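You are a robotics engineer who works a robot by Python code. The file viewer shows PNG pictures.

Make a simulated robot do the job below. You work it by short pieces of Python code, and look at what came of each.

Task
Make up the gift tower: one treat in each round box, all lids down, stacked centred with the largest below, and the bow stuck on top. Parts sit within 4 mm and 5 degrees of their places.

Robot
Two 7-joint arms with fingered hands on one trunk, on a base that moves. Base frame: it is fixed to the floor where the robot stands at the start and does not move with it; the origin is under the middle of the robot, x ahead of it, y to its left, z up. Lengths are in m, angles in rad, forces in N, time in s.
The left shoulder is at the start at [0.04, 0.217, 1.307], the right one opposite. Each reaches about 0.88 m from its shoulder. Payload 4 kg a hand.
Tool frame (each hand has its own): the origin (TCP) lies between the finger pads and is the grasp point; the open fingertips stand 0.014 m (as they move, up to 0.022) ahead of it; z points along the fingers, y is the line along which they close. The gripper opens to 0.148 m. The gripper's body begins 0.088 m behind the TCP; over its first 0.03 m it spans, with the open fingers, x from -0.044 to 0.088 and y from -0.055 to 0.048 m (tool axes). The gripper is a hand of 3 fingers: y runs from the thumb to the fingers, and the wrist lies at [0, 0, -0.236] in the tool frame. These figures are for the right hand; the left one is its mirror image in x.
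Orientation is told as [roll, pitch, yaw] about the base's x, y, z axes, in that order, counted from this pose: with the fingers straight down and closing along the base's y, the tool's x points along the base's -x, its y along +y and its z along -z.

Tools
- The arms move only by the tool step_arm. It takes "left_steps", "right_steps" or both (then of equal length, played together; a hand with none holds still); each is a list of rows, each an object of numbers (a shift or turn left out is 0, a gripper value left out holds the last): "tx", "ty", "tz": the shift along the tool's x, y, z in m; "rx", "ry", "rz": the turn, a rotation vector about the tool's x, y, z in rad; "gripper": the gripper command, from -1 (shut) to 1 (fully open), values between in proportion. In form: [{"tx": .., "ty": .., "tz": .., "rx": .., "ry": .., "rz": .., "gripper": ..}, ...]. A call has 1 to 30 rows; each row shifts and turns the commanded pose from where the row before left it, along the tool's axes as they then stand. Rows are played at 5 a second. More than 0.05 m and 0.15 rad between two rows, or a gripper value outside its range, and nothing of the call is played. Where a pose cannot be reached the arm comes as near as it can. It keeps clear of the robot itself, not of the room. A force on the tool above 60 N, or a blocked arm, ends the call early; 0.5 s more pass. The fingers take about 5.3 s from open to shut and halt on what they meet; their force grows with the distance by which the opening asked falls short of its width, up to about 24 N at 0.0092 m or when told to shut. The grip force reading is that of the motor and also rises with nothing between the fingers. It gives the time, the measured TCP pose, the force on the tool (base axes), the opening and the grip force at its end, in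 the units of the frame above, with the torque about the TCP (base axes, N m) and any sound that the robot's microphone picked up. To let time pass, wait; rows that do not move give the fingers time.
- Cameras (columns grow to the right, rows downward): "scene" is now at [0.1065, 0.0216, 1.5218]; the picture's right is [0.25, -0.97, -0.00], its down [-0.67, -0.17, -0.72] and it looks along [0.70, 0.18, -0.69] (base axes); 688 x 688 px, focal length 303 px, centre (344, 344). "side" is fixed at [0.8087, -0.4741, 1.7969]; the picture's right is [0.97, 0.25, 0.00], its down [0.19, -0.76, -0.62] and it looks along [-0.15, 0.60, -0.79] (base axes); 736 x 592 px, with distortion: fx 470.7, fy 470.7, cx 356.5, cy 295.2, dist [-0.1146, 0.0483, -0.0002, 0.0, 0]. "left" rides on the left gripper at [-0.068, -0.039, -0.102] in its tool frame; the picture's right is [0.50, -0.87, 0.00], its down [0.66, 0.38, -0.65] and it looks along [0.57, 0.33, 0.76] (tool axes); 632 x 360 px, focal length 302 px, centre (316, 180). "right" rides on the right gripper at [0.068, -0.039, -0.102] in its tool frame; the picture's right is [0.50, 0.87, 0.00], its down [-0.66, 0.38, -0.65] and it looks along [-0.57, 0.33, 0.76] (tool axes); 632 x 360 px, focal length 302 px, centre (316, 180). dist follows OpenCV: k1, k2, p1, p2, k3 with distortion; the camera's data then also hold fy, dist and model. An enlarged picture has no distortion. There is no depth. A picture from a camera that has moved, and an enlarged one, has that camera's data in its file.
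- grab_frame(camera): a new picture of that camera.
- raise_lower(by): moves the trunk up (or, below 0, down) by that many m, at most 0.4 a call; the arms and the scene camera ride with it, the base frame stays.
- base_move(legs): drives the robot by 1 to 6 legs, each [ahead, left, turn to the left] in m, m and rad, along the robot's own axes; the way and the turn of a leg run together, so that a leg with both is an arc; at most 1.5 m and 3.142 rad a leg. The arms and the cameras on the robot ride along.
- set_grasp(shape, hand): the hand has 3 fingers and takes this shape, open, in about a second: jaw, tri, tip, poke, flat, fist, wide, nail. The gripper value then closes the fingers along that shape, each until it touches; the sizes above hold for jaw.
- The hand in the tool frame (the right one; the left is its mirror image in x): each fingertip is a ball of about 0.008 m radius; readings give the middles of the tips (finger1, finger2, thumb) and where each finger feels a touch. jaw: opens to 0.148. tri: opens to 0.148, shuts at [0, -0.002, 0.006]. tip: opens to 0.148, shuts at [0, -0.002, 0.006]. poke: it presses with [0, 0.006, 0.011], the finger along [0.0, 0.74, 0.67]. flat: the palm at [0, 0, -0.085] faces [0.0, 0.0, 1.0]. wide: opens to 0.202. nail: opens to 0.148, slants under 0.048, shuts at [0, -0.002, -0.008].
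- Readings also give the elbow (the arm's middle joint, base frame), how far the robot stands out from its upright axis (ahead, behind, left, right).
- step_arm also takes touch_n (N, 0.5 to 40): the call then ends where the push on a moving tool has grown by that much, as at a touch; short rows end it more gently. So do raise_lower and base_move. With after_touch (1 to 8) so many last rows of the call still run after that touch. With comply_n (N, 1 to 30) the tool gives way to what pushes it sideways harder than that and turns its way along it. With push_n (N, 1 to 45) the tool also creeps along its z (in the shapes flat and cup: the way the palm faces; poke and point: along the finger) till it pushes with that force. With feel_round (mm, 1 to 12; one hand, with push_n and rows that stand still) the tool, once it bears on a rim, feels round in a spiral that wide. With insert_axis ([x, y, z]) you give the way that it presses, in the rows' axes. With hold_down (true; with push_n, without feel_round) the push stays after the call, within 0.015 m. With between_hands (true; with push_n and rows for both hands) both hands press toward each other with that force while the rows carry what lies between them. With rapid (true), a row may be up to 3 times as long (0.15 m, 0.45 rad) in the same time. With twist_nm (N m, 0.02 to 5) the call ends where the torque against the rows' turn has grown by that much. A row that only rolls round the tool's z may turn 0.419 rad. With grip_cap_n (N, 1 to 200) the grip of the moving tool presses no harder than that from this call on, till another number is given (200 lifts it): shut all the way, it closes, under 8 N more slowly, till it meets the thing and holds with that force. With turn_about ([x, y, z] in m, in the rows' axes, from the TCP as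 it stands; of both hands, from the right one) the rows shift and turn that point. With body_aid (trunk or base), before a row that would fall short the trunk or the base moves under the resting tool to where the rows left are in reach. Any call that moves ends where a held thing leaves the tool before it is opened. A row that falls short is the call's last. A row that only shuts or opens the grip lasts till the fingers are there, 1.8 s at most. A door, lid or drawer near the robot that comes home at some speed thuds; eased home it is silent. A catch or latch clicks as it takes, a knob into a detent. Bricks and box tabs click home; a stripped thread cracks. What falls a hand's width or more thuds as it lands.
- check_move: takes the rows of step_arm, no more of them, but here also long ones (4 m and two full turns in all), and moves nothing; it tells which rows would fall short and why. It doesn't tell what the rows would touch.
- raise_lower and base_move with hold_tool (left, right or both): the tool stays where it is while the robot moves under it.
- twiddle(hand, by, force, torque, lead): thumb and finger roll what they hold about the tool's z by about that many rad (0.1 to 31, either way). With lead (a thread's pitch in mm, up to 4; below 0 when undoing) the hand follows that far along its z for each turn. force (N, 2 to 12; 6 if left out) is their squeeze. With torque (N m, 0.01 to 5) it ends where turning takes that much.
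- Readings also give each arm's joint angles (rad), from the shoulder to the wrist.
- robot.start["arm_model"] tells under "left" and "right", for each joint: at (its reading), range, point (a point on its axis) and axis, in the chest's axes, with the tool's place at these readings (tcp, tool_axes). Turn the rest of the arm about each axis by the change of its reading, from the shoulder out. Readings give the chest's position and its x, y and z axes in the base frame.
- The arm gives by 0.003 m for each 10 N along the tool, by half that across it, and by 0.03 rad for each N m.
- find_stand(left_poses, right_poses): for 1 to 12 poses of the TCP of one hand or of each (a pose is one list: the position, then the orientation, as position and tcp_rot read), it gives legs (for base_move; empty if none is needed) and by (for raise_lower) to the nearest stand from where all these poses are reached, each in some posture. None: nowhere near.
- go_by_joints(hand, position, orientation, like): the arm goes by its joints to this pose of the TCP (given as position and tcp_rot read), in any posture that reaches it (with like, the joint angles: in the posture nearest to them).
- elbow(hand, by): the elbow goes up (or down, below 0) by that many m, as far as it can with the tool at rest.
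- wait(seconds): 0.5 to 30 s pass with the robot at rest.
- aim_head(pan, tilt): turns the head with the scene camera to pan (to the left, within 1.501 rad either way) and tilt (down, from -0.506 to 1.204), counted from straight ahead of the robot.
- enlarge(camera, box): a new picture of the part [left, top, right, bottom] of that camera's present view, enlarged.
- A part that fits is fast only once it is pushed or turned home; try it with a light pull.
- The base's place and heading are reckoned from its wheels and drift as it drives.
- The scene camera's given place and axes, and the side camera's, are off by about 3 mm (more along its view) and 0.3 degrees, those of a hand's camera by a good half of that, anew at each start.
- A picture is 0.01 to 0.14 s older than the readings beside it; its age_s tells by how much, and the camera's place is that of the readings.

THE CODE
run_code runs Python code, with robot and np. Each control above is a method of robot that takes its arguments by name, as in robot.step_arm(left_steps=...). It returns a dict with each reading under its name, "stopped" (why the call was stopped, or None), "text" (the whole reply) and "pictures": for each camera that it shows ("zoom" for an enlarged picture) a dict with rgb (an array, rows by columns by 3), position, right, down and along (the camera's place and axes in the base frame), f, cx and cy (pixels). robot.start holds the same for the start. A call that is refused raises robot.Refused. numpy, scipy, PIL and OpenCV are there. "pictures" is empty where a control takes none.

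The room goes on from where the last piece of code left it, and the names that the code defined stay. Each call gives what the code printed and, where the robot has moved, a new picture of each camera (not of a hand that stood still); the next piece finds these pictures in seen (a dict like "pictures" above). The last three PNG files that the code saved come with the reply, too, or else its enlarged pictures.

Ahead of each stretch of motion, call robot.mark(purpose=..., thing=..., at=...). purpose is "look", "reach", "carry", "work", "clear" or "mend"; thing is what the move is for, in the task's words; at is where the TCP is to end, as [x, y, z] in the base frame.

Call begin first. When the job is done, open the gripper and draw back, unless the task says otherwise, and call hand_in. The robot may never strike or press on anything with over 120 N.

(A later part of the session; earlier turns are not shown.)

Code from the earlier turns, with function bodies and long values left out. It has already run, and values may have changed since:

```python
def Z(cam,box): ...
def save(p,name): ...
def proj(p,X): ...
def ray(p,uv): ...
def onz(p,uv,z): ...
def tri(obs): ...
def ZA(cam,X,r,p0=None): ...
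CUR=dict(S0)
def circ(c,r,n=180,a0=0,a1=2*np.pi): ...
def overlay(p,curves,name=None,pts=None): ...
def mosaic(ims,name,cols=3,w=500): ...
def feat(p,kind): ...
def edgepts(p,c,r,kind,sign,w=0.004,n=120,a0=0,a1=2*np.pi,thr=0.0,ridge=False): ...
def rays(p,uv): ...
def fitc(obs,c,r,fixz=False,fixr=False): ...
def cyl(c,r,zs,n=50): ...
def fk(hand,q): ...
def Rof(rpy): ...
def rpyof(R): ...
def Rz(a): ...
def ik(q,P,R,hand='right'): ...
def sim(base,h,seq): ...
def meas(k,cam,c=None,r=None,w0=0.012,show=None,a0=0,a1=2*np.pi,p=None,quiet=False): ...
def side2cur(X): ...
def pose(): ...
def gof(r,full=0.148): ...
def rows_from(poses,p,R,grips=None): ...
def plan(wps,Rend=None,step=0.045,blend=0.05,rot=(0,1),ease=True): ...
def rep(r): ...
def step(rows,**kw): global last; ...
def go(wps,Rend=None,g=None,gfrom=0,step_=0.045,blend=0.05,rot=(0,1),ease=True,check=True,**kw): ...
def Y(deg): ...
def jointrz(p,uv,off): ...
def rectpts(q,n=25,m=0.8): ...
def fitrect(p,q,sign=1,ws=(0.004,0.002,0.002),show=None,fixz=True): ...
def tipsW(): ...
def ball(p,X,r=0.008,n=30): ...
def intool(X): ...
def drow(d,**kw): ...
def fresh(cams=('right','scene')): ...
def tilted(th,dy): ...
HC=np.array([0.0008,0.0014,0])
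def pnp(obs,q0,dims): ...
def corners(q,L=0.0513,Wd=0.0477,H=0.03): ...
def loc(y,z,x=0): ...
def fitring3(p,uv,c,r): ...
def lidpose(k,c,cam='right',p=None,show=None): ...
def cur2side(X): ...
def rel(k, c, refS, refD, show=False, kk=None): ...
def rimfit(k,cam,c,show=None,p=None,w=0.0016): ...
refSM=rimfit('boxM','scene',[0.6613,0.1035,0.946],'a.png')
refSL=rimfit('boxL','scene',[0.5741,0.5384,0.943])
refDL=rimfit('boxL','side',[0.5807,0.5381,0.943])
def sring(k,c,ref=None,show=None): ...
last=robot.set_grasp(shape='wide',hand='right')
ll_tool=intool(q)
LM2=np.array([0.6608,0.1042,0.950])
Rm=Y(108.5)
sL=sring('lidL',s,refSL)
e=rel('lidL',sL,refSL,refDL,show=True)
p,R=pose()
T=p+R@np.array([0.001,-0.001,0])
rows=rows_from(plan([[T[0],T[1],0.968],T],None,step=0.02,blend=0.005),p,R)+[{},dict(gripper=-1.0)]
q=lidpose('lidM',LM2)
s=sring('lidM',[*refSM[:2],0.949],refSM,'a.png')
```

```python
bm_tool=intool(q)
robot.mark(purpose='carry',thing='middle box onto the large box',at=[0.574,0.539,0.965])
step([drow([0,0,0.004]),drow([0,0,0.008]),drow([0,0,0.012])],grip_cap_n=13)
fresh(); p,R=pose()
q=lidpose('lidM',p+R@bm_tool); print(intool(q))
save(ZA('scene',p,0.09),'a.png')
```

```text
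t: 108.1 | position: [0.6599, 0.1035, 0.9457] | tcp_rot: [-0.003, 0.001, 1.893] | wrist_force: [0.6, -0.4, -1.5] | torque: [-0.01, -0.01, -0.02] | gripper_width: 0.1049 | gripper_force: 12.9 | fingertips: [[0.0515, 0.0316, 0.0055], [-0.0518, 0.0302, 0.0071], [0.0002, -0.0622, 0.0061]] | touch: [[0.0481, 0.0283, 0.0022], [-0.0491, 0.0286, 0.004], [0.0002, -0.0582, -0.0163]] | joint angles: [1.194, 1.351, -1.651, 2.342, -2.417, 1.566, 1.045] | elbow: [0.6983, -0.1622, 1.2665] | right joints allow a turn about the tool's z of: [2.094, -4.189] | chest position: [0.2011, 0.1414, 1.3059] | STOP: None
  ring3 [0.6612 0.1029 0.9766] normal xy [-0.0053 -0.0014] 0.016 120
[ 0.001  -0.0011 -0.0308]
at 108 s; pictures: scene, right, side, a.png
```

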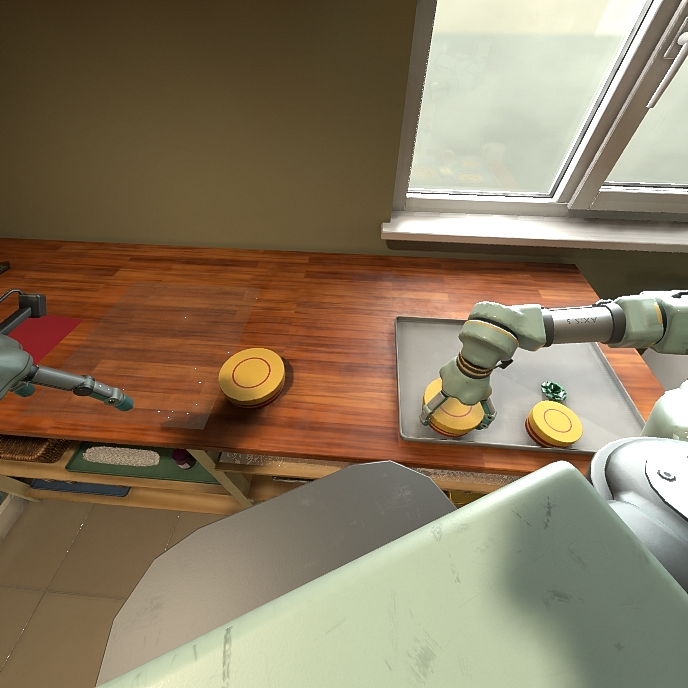

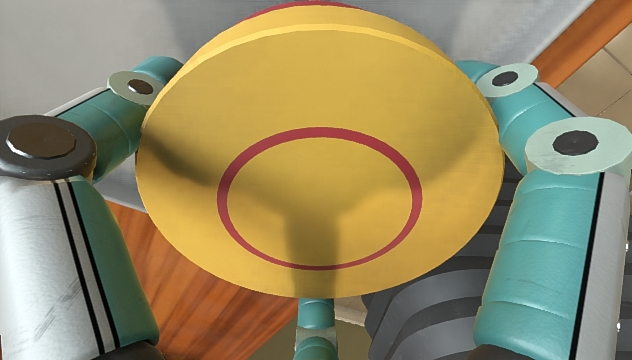

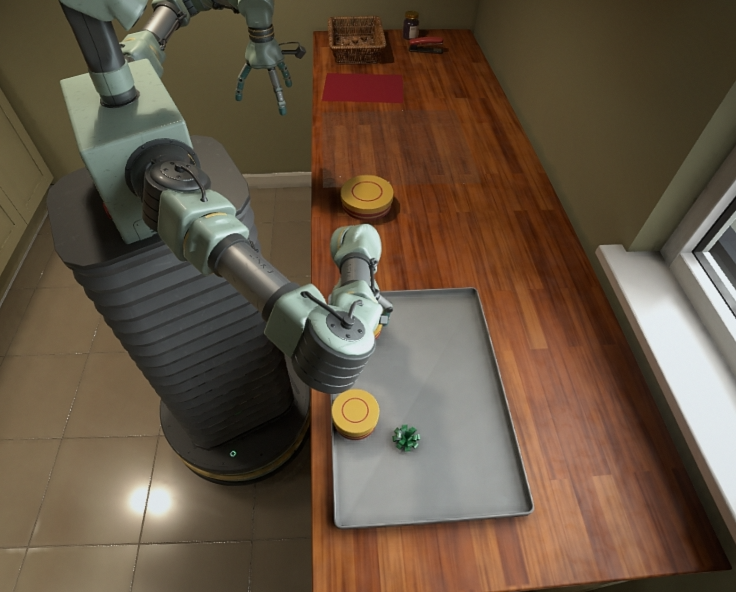

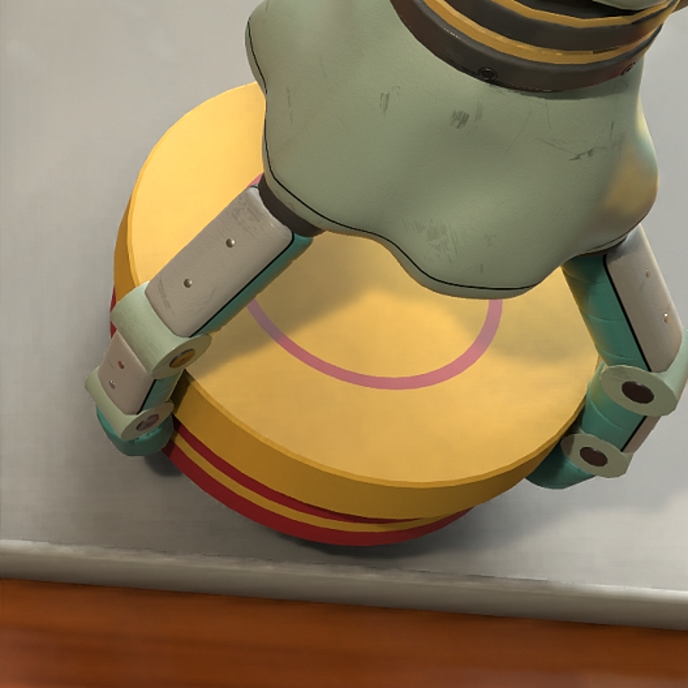

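```python
bm_tool=intool(q)
TC=np.array([0.5733,0.5377,0.9467]); RL=Y(110)
T=TC-RL@bm_tool; T[2]=0.976
p,_=pose()
go([[p[0],p[1],1.005],[T[0],T[1],1.005],T],RL,step_=0.035,blend=0.03)
fresh(); p,R=pose()
q=lidpose('lidM',p+R@bm_tool); print(intool(q))
s=sring('lidM',q[:3]+[0.001,0,-0.002],refSL,'a.png')
save(ZA('side',refDL+[0,0,0.01],0.1),'b.png')
```

```text
CHECK 17 every row is in reach
right fingertips at the last pose, as now bent (base frame): [[0.562, 0.479, 0.971], [0.527, 0.577, 0.97], [0.631, 0.56, 0.97]]
t: 112.0 | position: [0.5727, 0.5404, 0.9765] | tcp_rot: [0.0, 0.004, 1.918] | wrist_force: [-0.3, -0.6, -0.4] | torque: [-0.03, 0.02, 0.03] | gripper_width: 0.1049 | gripper_force: 12.7 | fingertips: [[0.0515, 0.0316, 0.0055], [-0.0518, 0.0302, 0.0071], [0.0002, -0.0622, 0.0061]] | touch: [[0.0484, 0.028, 0.0032], [-0.0477, 0.0284, 0.0025], [0.0003, -0.0579, -0.0161]] | joint angles: [1.403, 0.091, -1.592, 1.227, -2.278, 1.787, 1.025] | elbow: [0.6385, 0.266, 1.2443] | right joints allow a turn about the tool's z of: [2.269, -4.014] | chest position: [0.2024, 0.1446, 1.3054] | STOP: None
   err mm [0.7969 2.1099 0.5   ]
  ring3 [0.5716 0.5391 1.0083] normal xy [-0.0028  0.0002] 0.02 120
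[ 0.001   0.0015 -0.0318]
  ring3 [0.5725 0.5395 1.0042] normal xy [ 0.001  -0.0015] 0.021 56
  scene lidM fixz [0.5714 0.5381 1.0063] ('REL mm', array([-1.5877,  1.0857, 61.2363]))
at 112 s; pictures: scene, right, side, a.png, b.png
```

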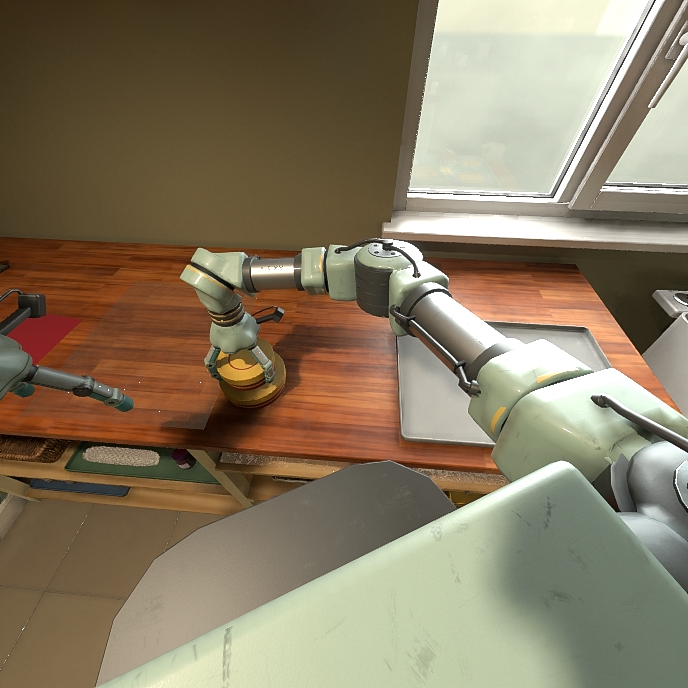

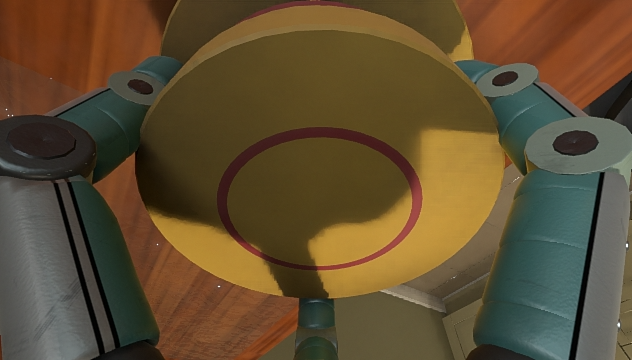

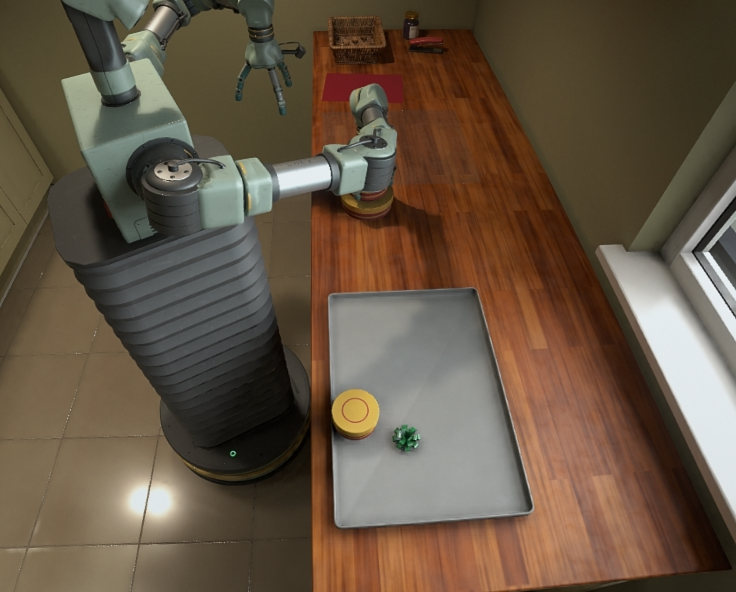

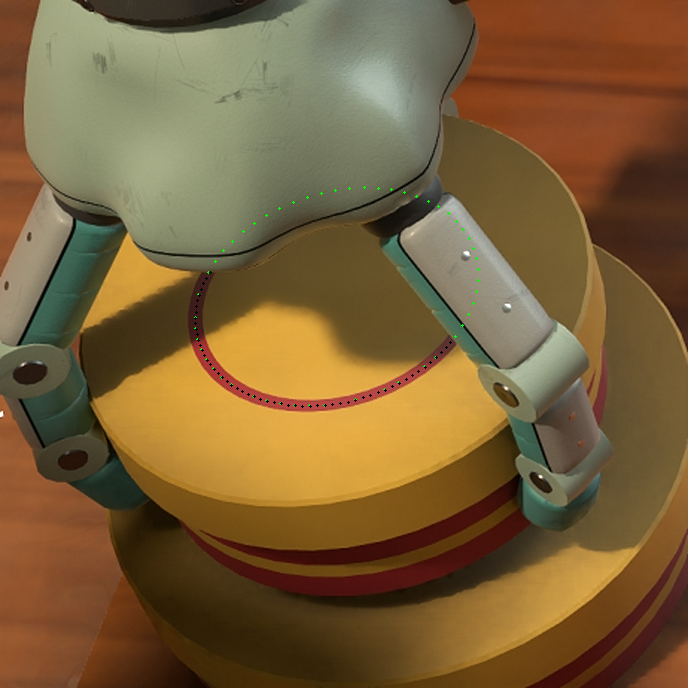

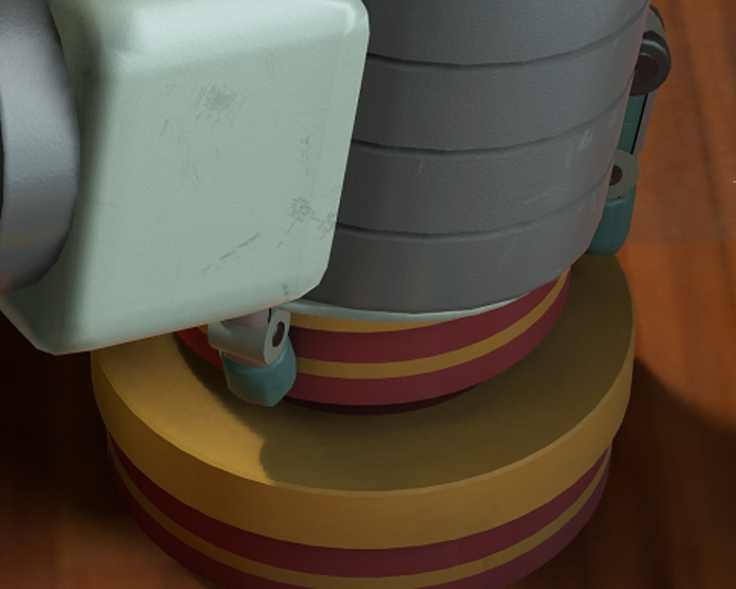

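```python
step([drow([0.0015,-0.0011,-0.004]),drow([0,0,-0.004])]+[drow([0,0,-0.0016])]*5,touch_n=4)
fresh(); p,R=pose()
q=lidpose('lidM',p+R@bm_tool); print(intool(q))
s=sring('lidM',[*refSL[:2],0.993],refSL,'a.png')
pd=ZA('side',refDL+[0,0,0.01],0.1); overlay(pd,[circ([*refDL[:2],0.946],0.056,50)],'b.png')
```

```text
t: 114.0 | position: [0.5731, 0.5391, 0.9646] | tcp_rot: [0.004, 0.002, 1.918] | wrist_force: [-1.1, -0.9, 0.6] | torque: [-0.03, 0.1, 0.0] | gripper_width: 0.1048 | gripper_force: 13.3 | fingertips: [[0.0518, 0.0299, 0.0059], [-0.0518, 0.0302, 0.0071], [0.0002, -0.0622, 0.0061]] | touch: [[0.0473, 0.028, 0.0026], [-0.0472, 0.0288, 0.004], [-0.0003, -0.0576, -0.0157]] | joint angles: [1.381, 0.093, -1.595, 1.216, -2.281, 1.766, 1.025] | elbow: [0.6377, 0.2655, 1.2349] | right joints allow a turn about the tool's z of: [2.269, -4.014] | chest position: [0.2021, 0.1448, 1.3054] | stopped in row 7 (right hand): the force on the tool changed by as much as was asked; the commanded pose now lies on the row's line, as far along as the tool got | STOP: stopped in row 7 (right hand): the force on the tool changed by as much as was asked; the commanded pose now lies on the row's line, as far along as the tool got
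  ring3 [0.5729 0.5379 0.9949] normal xy [0.0016 0.0007] 0.025 120
[ 0.0011  0.0008 -0.0303]
  ring3 [0.5734 0.5375 0.9928] normal xy [ 0.0028 -0.0004] 0.021 55
  scene lidM fixz [0.5733 0.5374 0.993 ] ('REL mm', array([-0.7357, -0.9817, 49.812 ]))
at 114 s; pictures: scene, right, side, a.png, b.png
```

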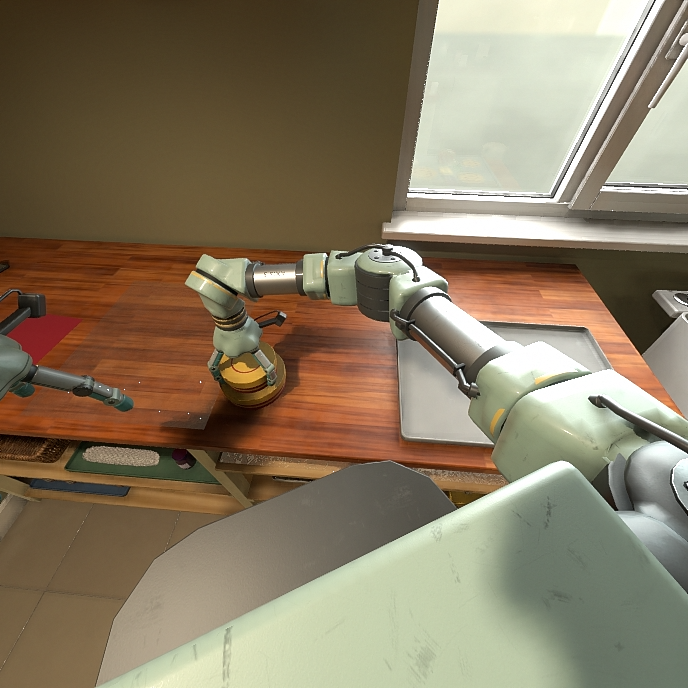

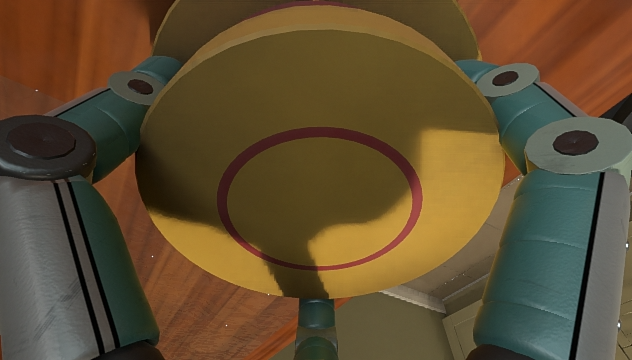

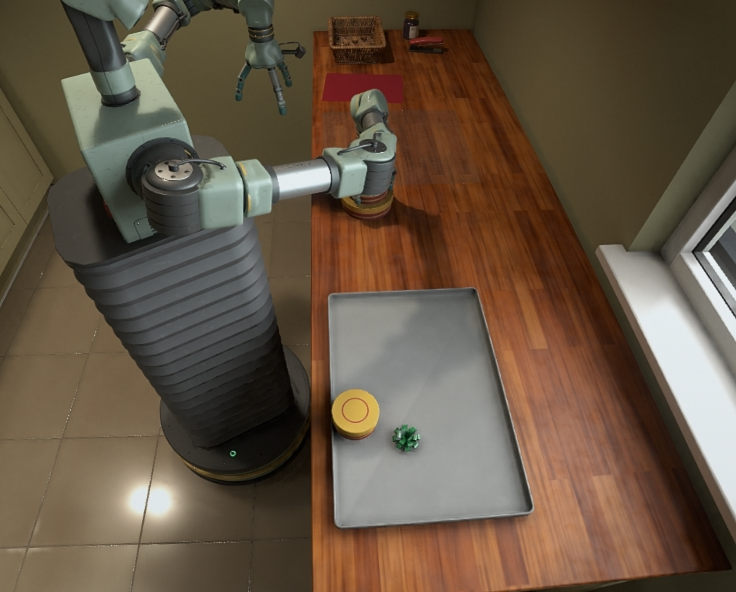

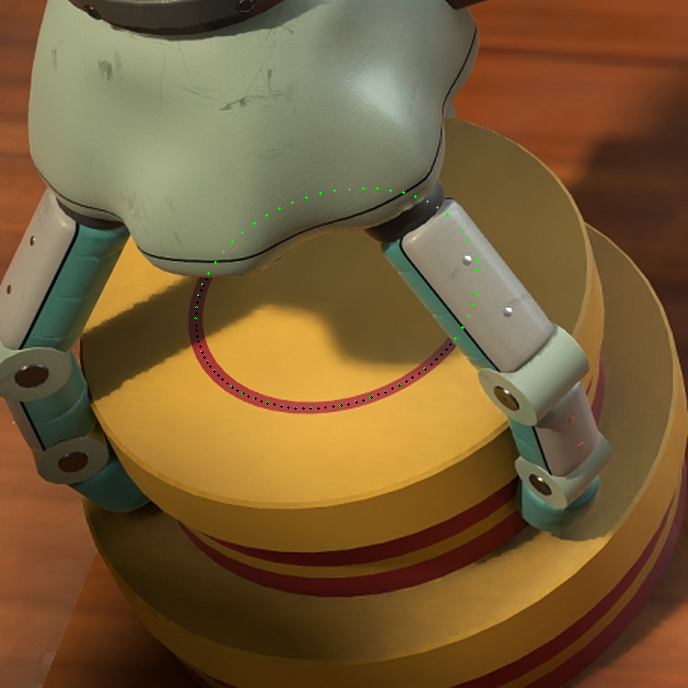

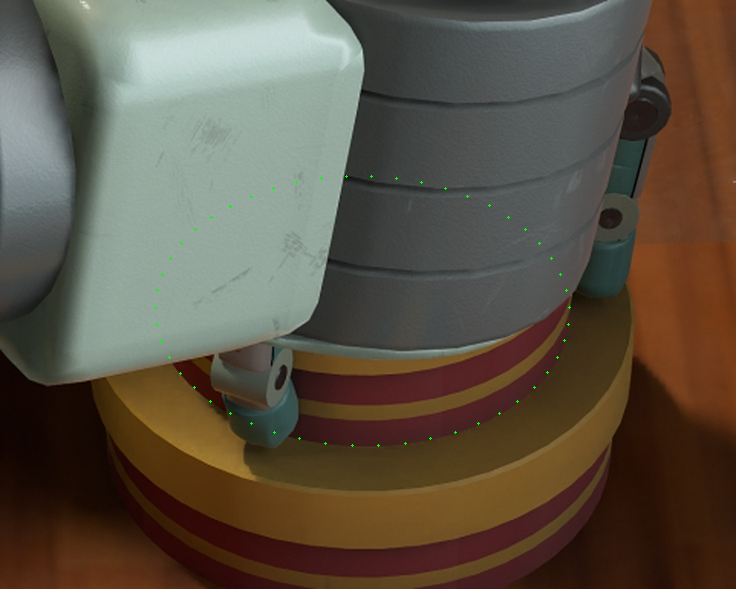

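```python
robot.mark(purpose='clear',thing='middle box',at=[0.573,0.539,1.04])
step([dict(gripper=gof(0.076,0.202))])
assert min(np.linalg.norm(np.array(last['right_fingertips'])[:,:2],axis=1))>0.072
LS2=np.array([0.7145,-0.0995,0.950]); Rm=Y(108.5)
p,R=pose(); T=LS2+[0,0,0.030]
robot.mark(purpose='reach',thing='small box',at=[0.7145,-0.0995,0.922])
go([[p[0],p[1],1.05],[T[0],T[1],1.02],T],Rm,g=gof(0.060,0.202),gfrom=5,rot=(0.1,0.95),step_=0.045,blend=0.03)
fresh()
q=lidpose('lidS',LS2,show='c.png'); print(intool(q))
sM=sring('lidM',s,refSL)
e=rel('lidM',sM,refSL,refDL,show=True)
```

```text
t: 116.1 | position: [0.5741, 0.5379, 0.9643] | tcp_rot: [-0.001, 0.001, 1.918] | wrist_force: [-0.4, 0.4, -0.4] | mean force: [0.17, 0.21, -0.01] | torque: [0.01, -0.02, 0.0] | gripper_width: 0.1351 | gripper_force: 0.0 | fingertips: [[0.0659, 0.0389, 0.0064], [-0.067, 0.0382, 0.0057], [-0.0002, -0.0758, 0.0065]] | joint angles: [1.382, 0.098, -1.597, 1.225, -2.285, 1.765, 1.028] | elbow: [0.6374, 0.2643, 1.2349] | right joints allow a turn about the tool's z of: [2.269, -4.014] | chest position: [0.2019, 0.1447, 1.3054] | STOP: None
CHECK 19 every row is in reach
right fingertips at the last pose, as now bent (base frame): [[0.701, -0.174, 0.975], [0.659, -0.049, 0.975], [0.788, -0.076, 0.975]]
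t: 121.0 | position: [0.7172, -0.1, 0.9792] | tcp_rot: [0.002, 0.003, 1.901] | wrist_force: [-0.4, -0.1, 0.2] | torque: [0.01, -0.02, 0.01] | gripper_width: 0.1012 | gripper_force: 0.0 | fingertips: [[0.0521, 0.0296, 0.0063], [-0.0519, 0.0305, 0.0065], [0.0003, -0.0598, 0.006]] | joint angles: [1.368, 1.934, -1.77, 2.157, -2.143, 1.433, 0.29] | elbow: [0.5566, -0.3059, 1.3232] | right joints allow a turn about the tool's z of: [3.316, -3.491] | chest position: [0.1998, 0.1409, 1.3048] | STOP: None
   err mm [ 2.7 -0.5 -0.8]
  ring3 [ 0.7157 -0.1015  0.9521] normal xy [0.0015 0.0006] 0.011 120
[0.0008 0.0018 0.0271]
  ring3 [0.5734 0.5372 0.993 ] normal xy [0.0028 0.0007] 0.02 120
  scene lidM fixz [0.5736 0.5374 0.9928] ('REL mm', array([-0.6409, -1.2208, 50.0411]))
lidM scene fixz [0.5734 0.5372 0.993  0.0329] 0.03 120 | fixr [0.5746 0.5387 0.9909] 0.03
lidM side fixz [0.5801 0.5374 0.993  0.0331] 0.06 120 | fixr [0.5807 0.5347 0.9951] 0.06
  REL mm [-0.6703 -1.2472 50.0857] [-0.5147 -1.0157 50.0857]
at 121 s; pictures: scene, right, side, c.png, a.png, b.png
```

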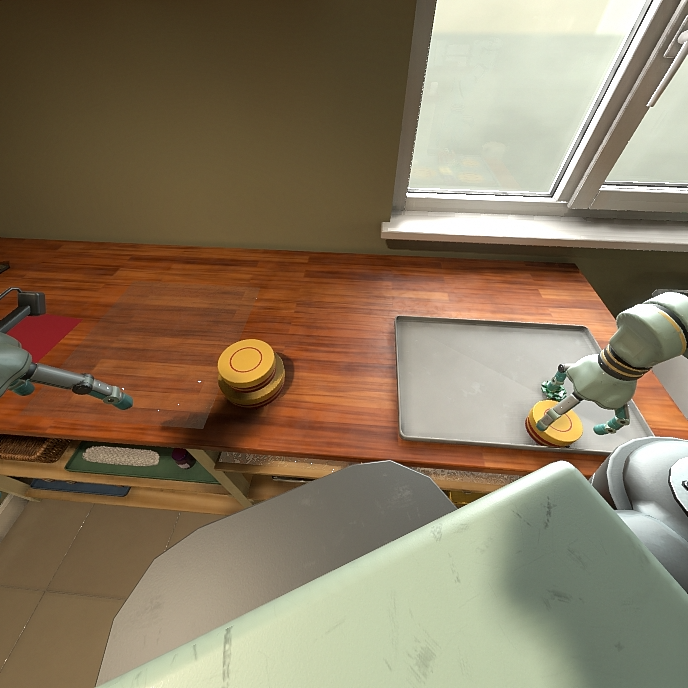

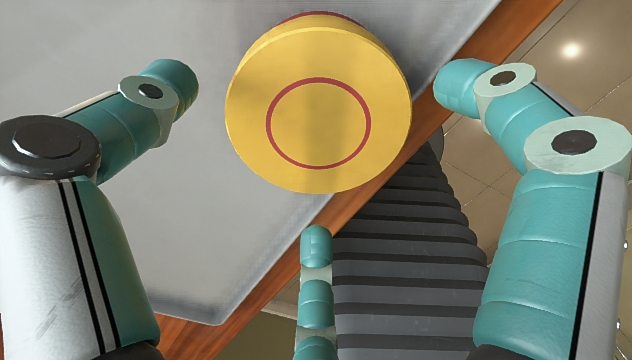

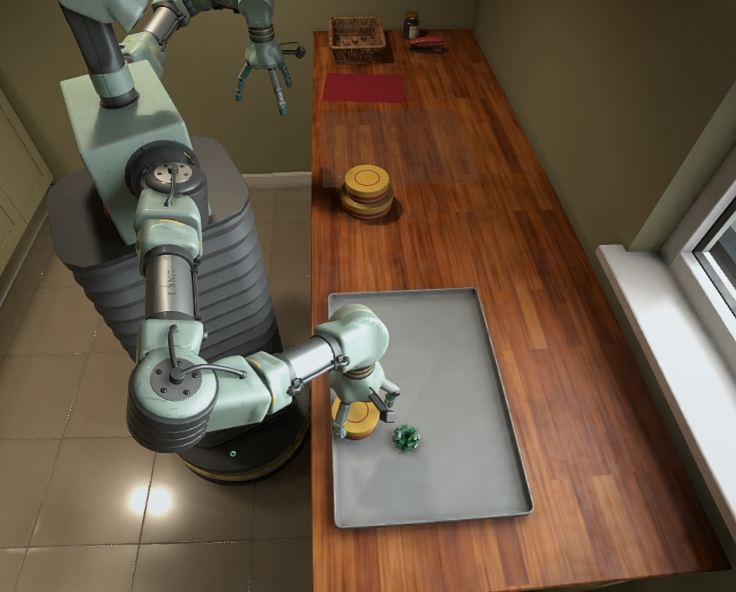

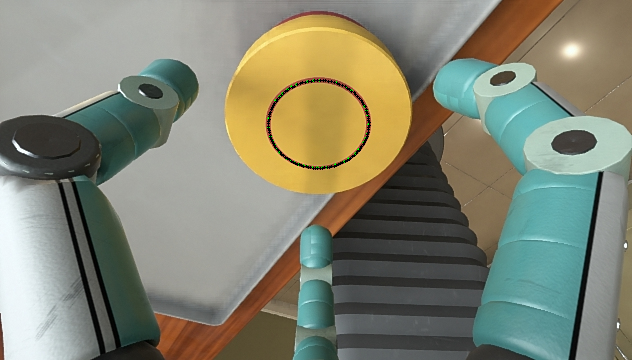

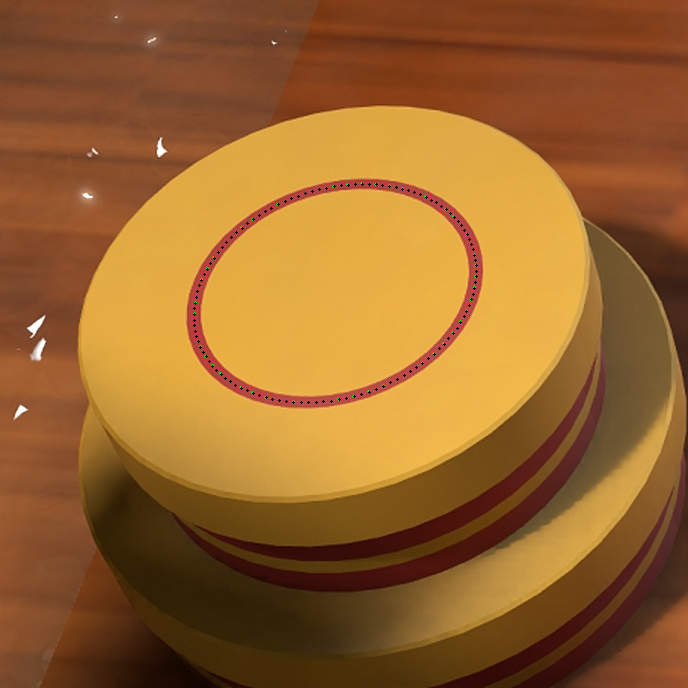

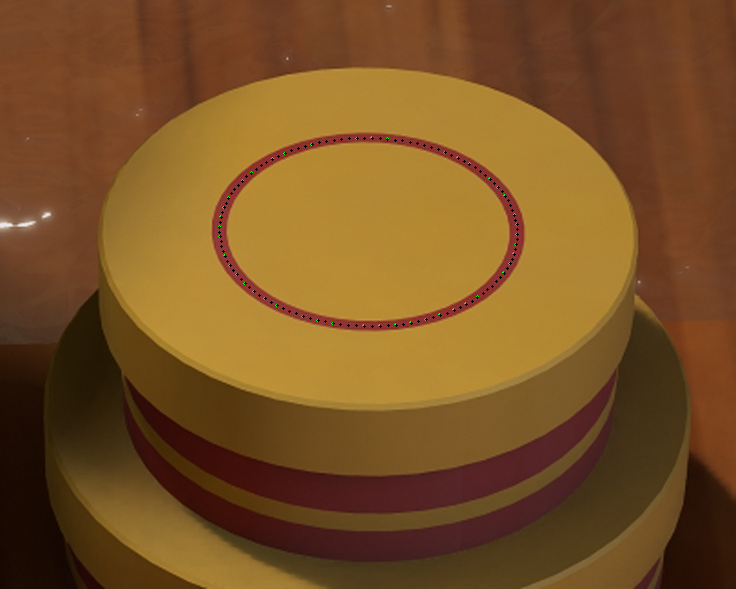

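```python
CR=np.array([0.5,0.86603,0]); CA=np.array([-0.5655,0.3265,0.7574]); CA/=np.linalg.norm(CA); CD=np.cross(CA,CR); CP=np.array([0.0678,-0.0391,-0.1024])
def intool2(X,p=None):
    p=p or CUR['right']; d=np.array(X[:3])-p['position']
    return CP+CR*(d@p['right'])+CD*(d@p['down'])+CA*(d@p['along'])
t=intool2(q)+HC; print(t)
p,R=pose(); T=p+R@np.array([t[0],t[1],0]); T[2]=p[2]-t[2]-0.0300
rows=rows_from(plan([[T[0],T[1],0.969],T],None,step=0.02,blend=0.005),p,R)+[{},dict(gripper=-1.0)]
step(rows,grip_cap_n=12); print((pose()[0]-T)*1000)
fresh()
q=lidpose('lidS',LS2); print(intool2(q))
save(ZA('scene',pose()[0],0.08),'a.png')
```

```text
[0.0011 0.0026 0.0278]
t: 124.0 | position: [0.7128, -0.1015, 0.9231] | tcp_rot: [0.004, 0.003, 1.901] | wrist_force: [0.1, 0.4, -0.4] | mean force: [-0.14, -0.13, 0.05] | torque: [0.0, -0.02, 0.03] | gripper_width: 0.0777 | gripper_force: 12.2 | fingertips: [[0.0391, 0.0221, 0.0062], [-0.0398, 0.023, 0.0059], [-0.0002, -0.0487, 0.0059]] | touch: [[0.0351, 0.0188, 0.0055], [-0.0353, 0.0209, 0.0061], [0.0, -0.0434, 0.0029]] | joint angles: [1.4, 1.869, -1.998, 2.098, -2.187, 1.223, 0.412] | elbow: [0.5734, -0.2959, 1.308] | right joints allow a turn about the tool's z of: [3.316, -3.491] | chest position: [0.201, 0.1401, 1.3071] | STOP: None
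[-2.3093  0.4219  1.7156]
  ring3 [ 0.7138 -0.1036  0.9511] normal xy [-0.0018 -0.001 ] 0.012 120
[ 0.0006 -0.0005 -0.0293]
at 124 s; pictures: scene, right, side, a.png
```

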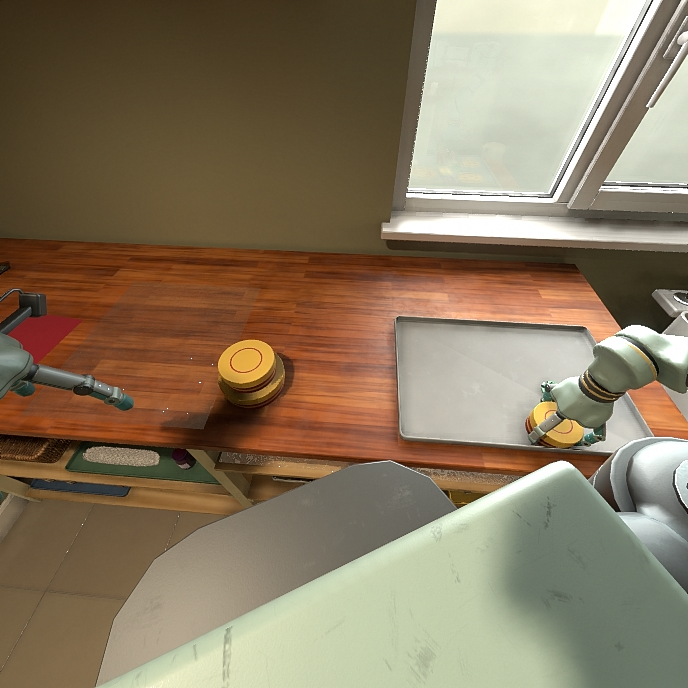

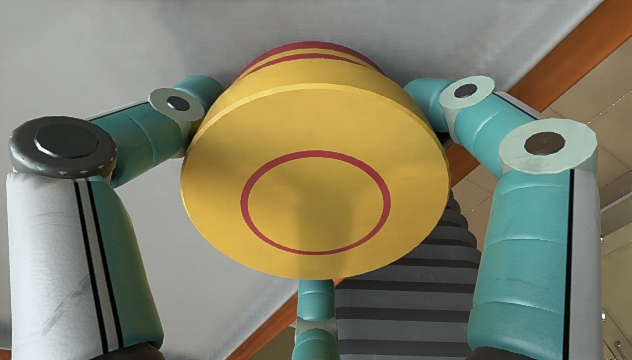

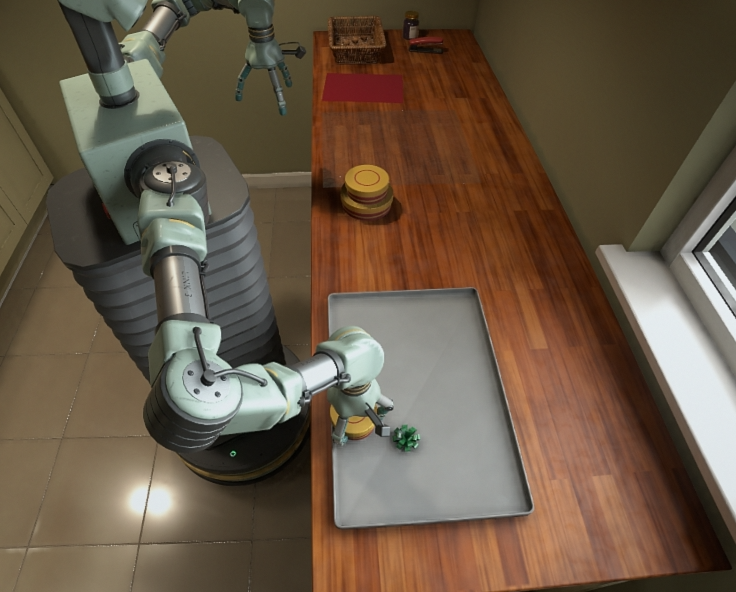

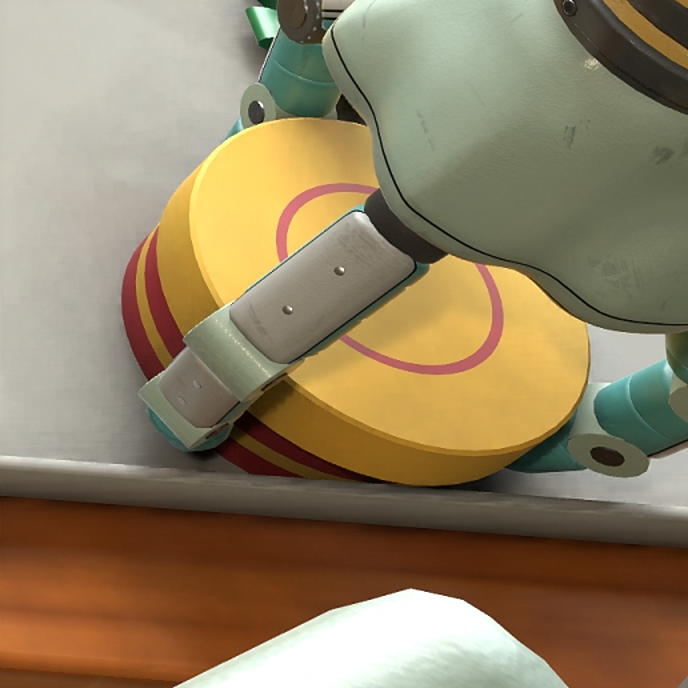

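```python
bs_tool=intool2(q)
TC=np.array([0.5731,0.5373,0.9937]); RL=Y(110)
T=TC-RL@bs_tool; T[2]=1.025
p,_=pose()
robot.mark(purpose='carry',thing='small box onto the middle box',at=[float(T[0]),float(T[1]),1.0135])
go([[p[0]+0.003,p[1],1.01],[T[0]+0.03,T[1]-0.14,1.055],[T[0],T[1],1.055],T],RL,step_=0.038,blend=0.04)
fresh(); p,R=pose()
q=lidpose('lidS',p+R@bs_tool); print(intool2(q))
s=sring('lidS',q[:3]+[0.001,0,-0.0025],refSL,'a.png')
save(ZA('side',refDL+[0,0,0.05],0.1),'b.png')
```

```text
CHECK 22 every row is in reach
right fingertips at the last pose, as now bent (base frame): [[0.568, 0.494, 1.02], [0.541, 0.568, 1.02], [0.622, 0.555, 1.02]]
t: 129.6 | position: [0.5774, 0.5392, 1.0276] | tcp_rot: [-0.001, -0.006, 1.919] | wrist_force: [0.3, -0.2, -1.0] | torque: [0.02, 0.0, 0.01] | gripper_width: 0.0776 | gripper_force: 12.0 | fingertips: [[0.0391, 0.0221, 0.0062], [-0.0404, 0.0228, 0.0066], [-0.0002, -0.0487, 0.0059]] | touch: [[0.0346, 0.0191, 0.0066], [-0.0352, 0.0199, 0.0054], [-0.0002, -0.0443, 0.0003]] | joint angles: [1.504, 0.115, -1.593, 1.269, -2.206, 1.833, 1.014] | elbow: [0.6502, 0.2623, 1.2825] | right joints allow a turn about the tool's z of: [2.269, -4.014] | chest position: [0.2009, 0.1442, 1.3064] | STOP: None
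   err mm [4.9558 1.4507 2.6   ]
  ring3 [0.5775 0.5394 1.0568] normal xy [-0.0015 -0.0099] 0.023 120
[ 0.0007 -0.0006 -0.0295]
  ring3 [0.5792 0.5397 1.0541] normal xy [-0.0004 -0.0093] 0.013 89
  scene lidS fixz [0.5791 0.5394 1.0543] ('REL mm', array([  5.0893,   1.218 , 111.0566]))
at 130 s; pictures: scene, right, side, a.png, b.png
```

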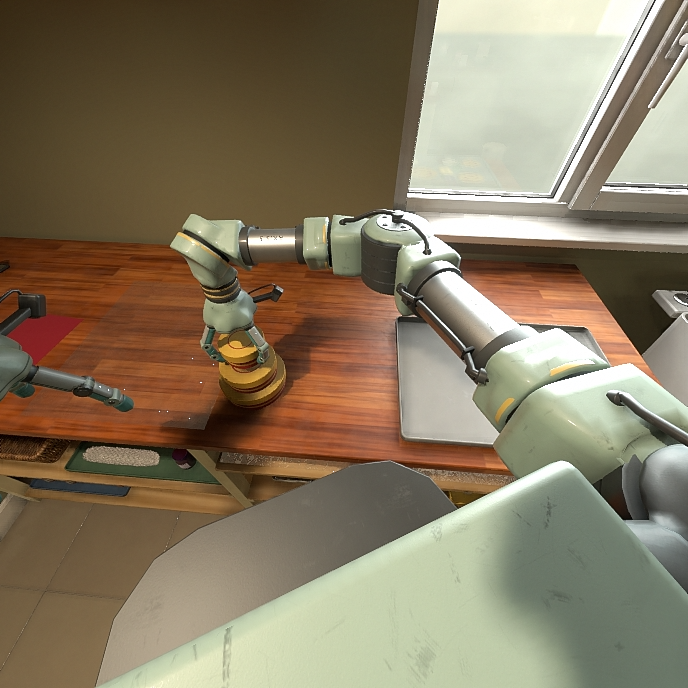

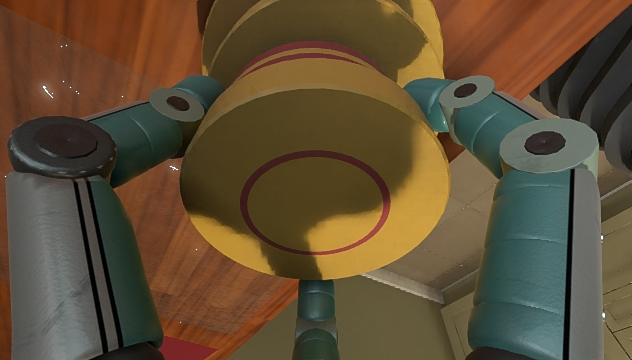

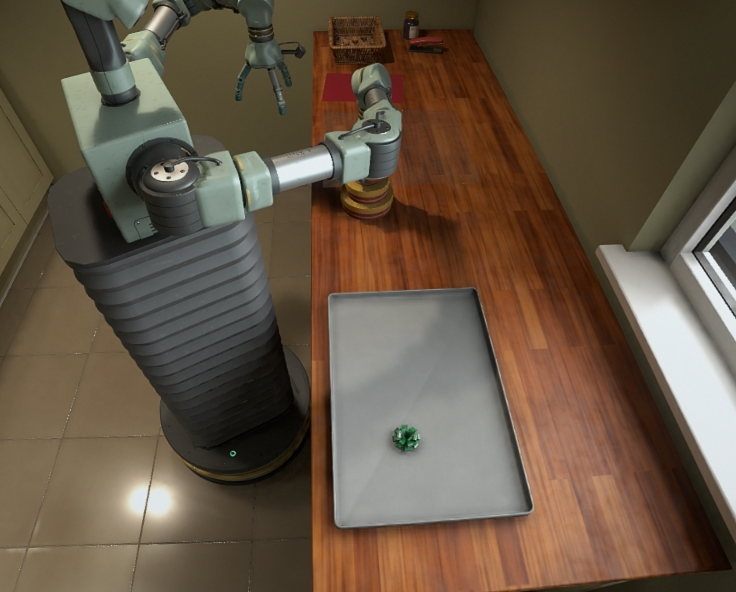

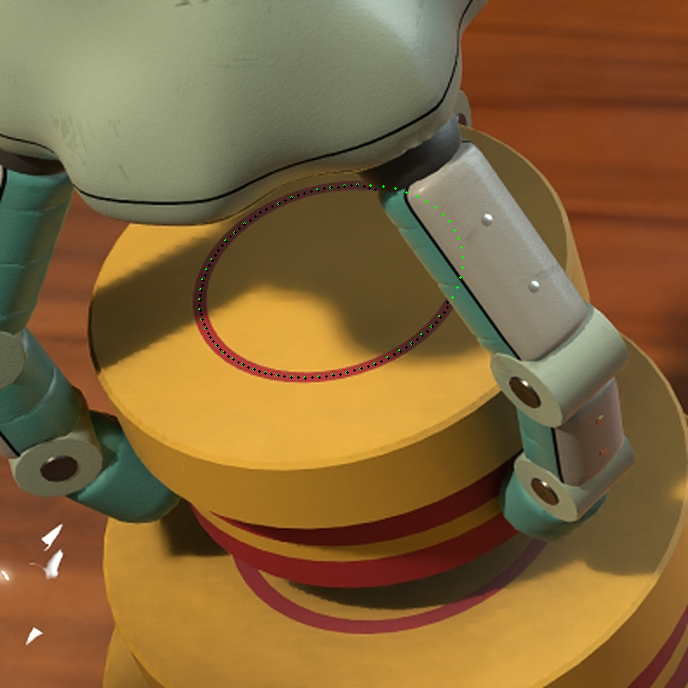

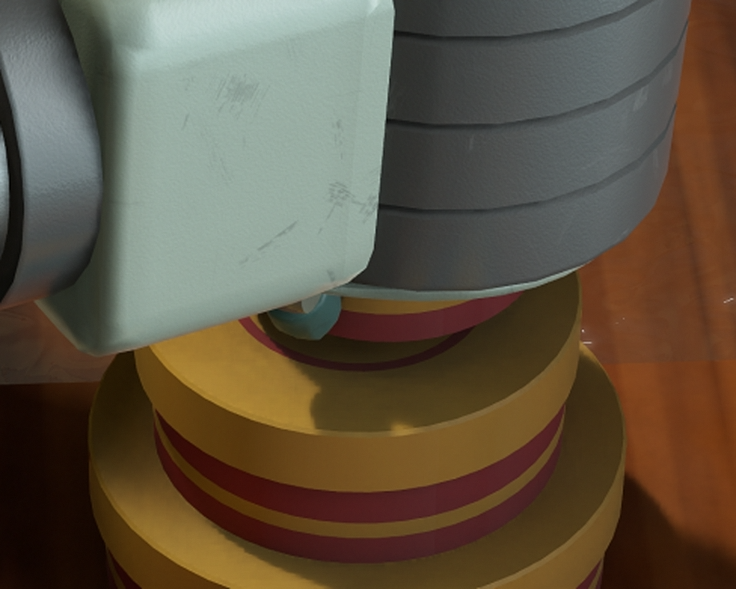

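```python
step([drow([-0.0035,-0.0012,-0.004]),drow([-0.0017,-0.0006,-0.005])])
fresh(['scene'])
s=sring('lidS',s+[-0.0052,-0.0018,-0.009],refSL); e=s-refSL-[-0.0003,-0.0006,0]
if np.linalg.norm(e[:2])<0.0025:
    step([drow([-0.8*e[0],-0.8*e[1],-0.002])]+[drow([0,0,-0.0016])]*5,touch_n=4)
    fresh(); p,R=pose()
    q=lidpose('lidS',p+R@bs_tool); print(intool2(q))
    s=sring('lidS',[*refSL[:2],1.040],refSL,'a.png')
    pd=ZA('side',refDL+[0,0,0.04],0.1); overlay(pd,[circ([*refDL[:2],0.993],0.042,50)],'b.png')
```

```text
t: 130.4 | position: [0.5726, 0.5366, 1.0172] | tcp_rot: [-0.001, -0.006, 1.919] | wrist_force: [-0.7, -0.2, -0.6] | torque: [0.01, 0.0, 0.0] | gripper_width: 0.0776 | gripper_force: 12.0 | fingertips: [[0.0391, 0.0221, 0.0062], [-0.0404, 0.0228, 0.0066], [-0.0002, -0.0487, 0.0059]] | touch: [[0.0347, 0.0181, 0.0057], [-0.0358, 0.0198, 0.0062], [0.0, -0.0444, 0.0003]] | joint angles: [1.485, 0.117, -1.597, 1.286, -2.218, 1.819, 1.04] | elbow: [0.6459, 0.2622, 1.2732] | right joints allow a turn about the tool's z of: [2.269, -4.014] | chest position: [0.2008, 0.1443, 1.3064] | STOP: None
  ring3 [0.5747 0.5375 1.0433] normal xy [ 0.0002 -0.0093] 0.032 90
  scene lidS fixz [0.5737 0.5361 1.0451] ('REL mm', array([  0.6453,  -0.9837, 100.2522]))
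t: 132.2 | position: [0.5712, 0.5361, 1.0128] | tcp_rot: [-0.001, -0.004, 1.919] | wrist_force: [-0.2, -0.9, 1.5] | torque: [-0.04, -0.02, -0.01] | gripper_width: 0.0782 | gripper_force: 12.0 | fingertips: [[0.0391, 0.022, 0.0051], [-0.0402, 0.0219, 0.0065], [0.0001, -0.0493, 0.0056]] | touch: [[0.0349, 0.0185, 0.0049], [-0.0363, 0.0196, 0.0061], [-0.0011, -0.0452, 0.0004]] | joint angles: [1.475, 0.113, -1.6, 1.285, -2.222, 1.812, 1.045] | elbow: [0.6476, 0.2619, 1.2706] | right joints allow a turn about the tool's z of: [2.269, -4.014] | chest position: [0.2005, 0.1442, 1.3064] | stopped in row 6 (right hand): the force on the tool changed by as much as was asked; the commanded pose now lies on the row's line, as far along as the tool got | STOP: stopped in row 6 (right hand): the force on the tool changed by as much as was asked; the commanded pose now lies on the row's line, as far along as the tool got
  ring3 [0.5721 0.5374 1.0416] normal xy [0.0052 0.0005] 0.017 120
[ 0.0003 -0.0015 -0.0296]
  ring3 [0.5754 0.5409 1.0343] normal xy [ 0.0217 -0.0044] 0.037 82
  scene lidS fixz [0.572  0.5368 1.04  ] ('REL mm', array([ 1.3626,  2.4638, 91.3416]))
at 132 s; pictures: scene, right, side, a.png, b.png
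```

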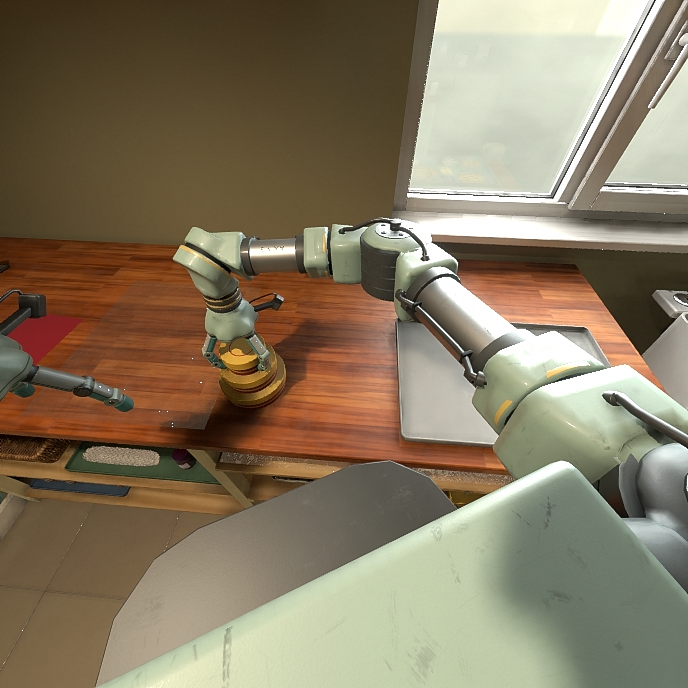

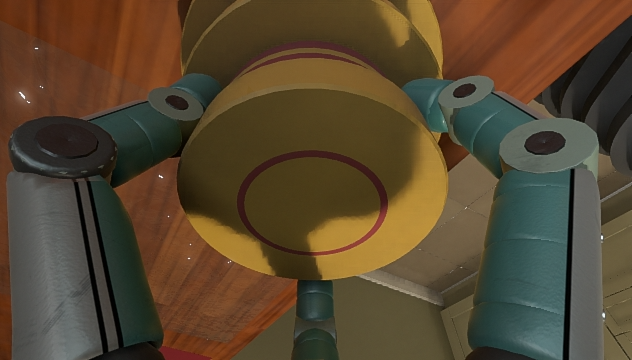

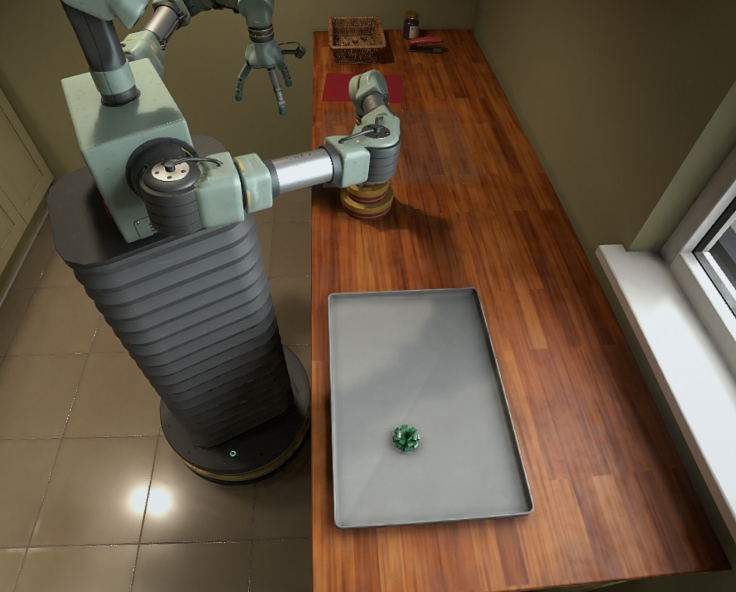

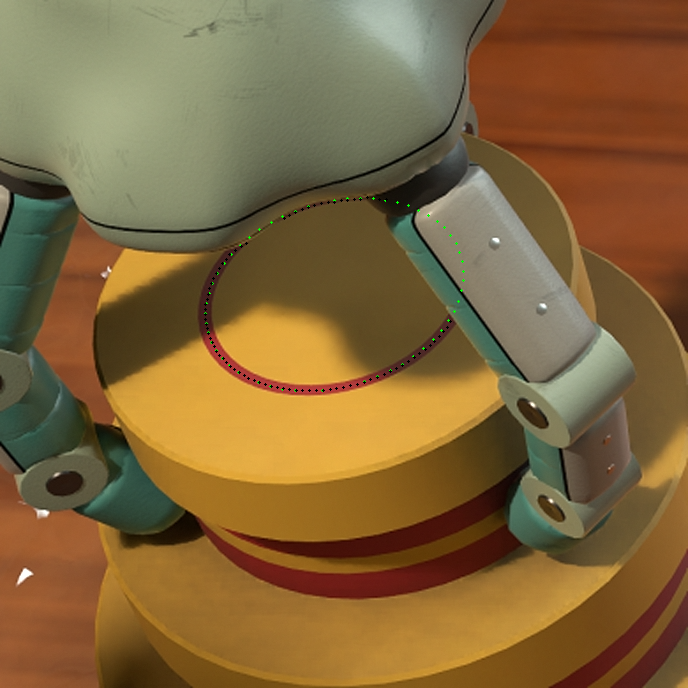

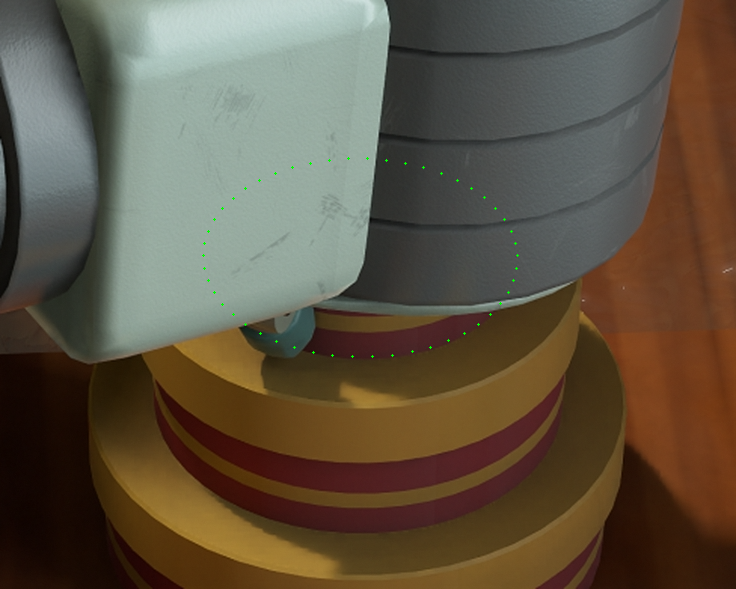

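```python
CUR.update(seen)
pz=ZA('scene',[0.574,0.538,1.0],0.085)
def arcfit(p,c,r,kind,sign,a0,a1,w=0.003,ridge=False,thr=0.03,ref=None):
    c=np.array(c,float)
    for it in range(2):
        uv=edgepts(p,c,r,kind,sign,w=w,a0=np.radians(a0),a1=np.radians(a1),thr=thr,ridge=ridge)
        q,e,n=fitc([(p,uv)],c,r,fixz=True,fixr=True); c=q[:3]
    print('arc',(c-ref)*1000,round(e*1000,3),n); return c,uv
c1,u1=arcfit(pz,[0.5725,0.537,1.040],0.02471,'ring',1,130,310,w=0.005,ridge=True,ref=refSL)
c2,u2=arcfit(pz,[0.5735,0.538,0.993],0.0418,'ring',-1,180,272,ref=refSL)
c3,u3=arcfit(pz,[0.574,0.538,0.946],0.0558,'ring',-1,170,290,ref=refSL)
overlay(pz,[],'a.png',np.vstack([u1,u2,u3]))
pd=ZA('side',refDL+[0,0,0.03],0.1)
c2,u2=arcfit(pd,[*refDL[:2],0.993],0.0418,'ring',-1,265,325,ref=refDL)
c3,u3=arcfit(pd,[*refDL[:2],0.946],0.0558,'ring',-1,220,345,ref=refDL)
```

```text
arc [-1.4721 -1.4542 97.    ] 0.018 98
arc [ 0.7099 -0.6666 50.    ] 0.048 92
arc [ 0.2448 -0.8399  3.    ] 0.039 120
arc [ 0.6545 -1.04   50.    ] 0.088 120
arc [ 0.682  -1.1882  3.    ] 0.056 120
at 132 s; pictures: a.png
```

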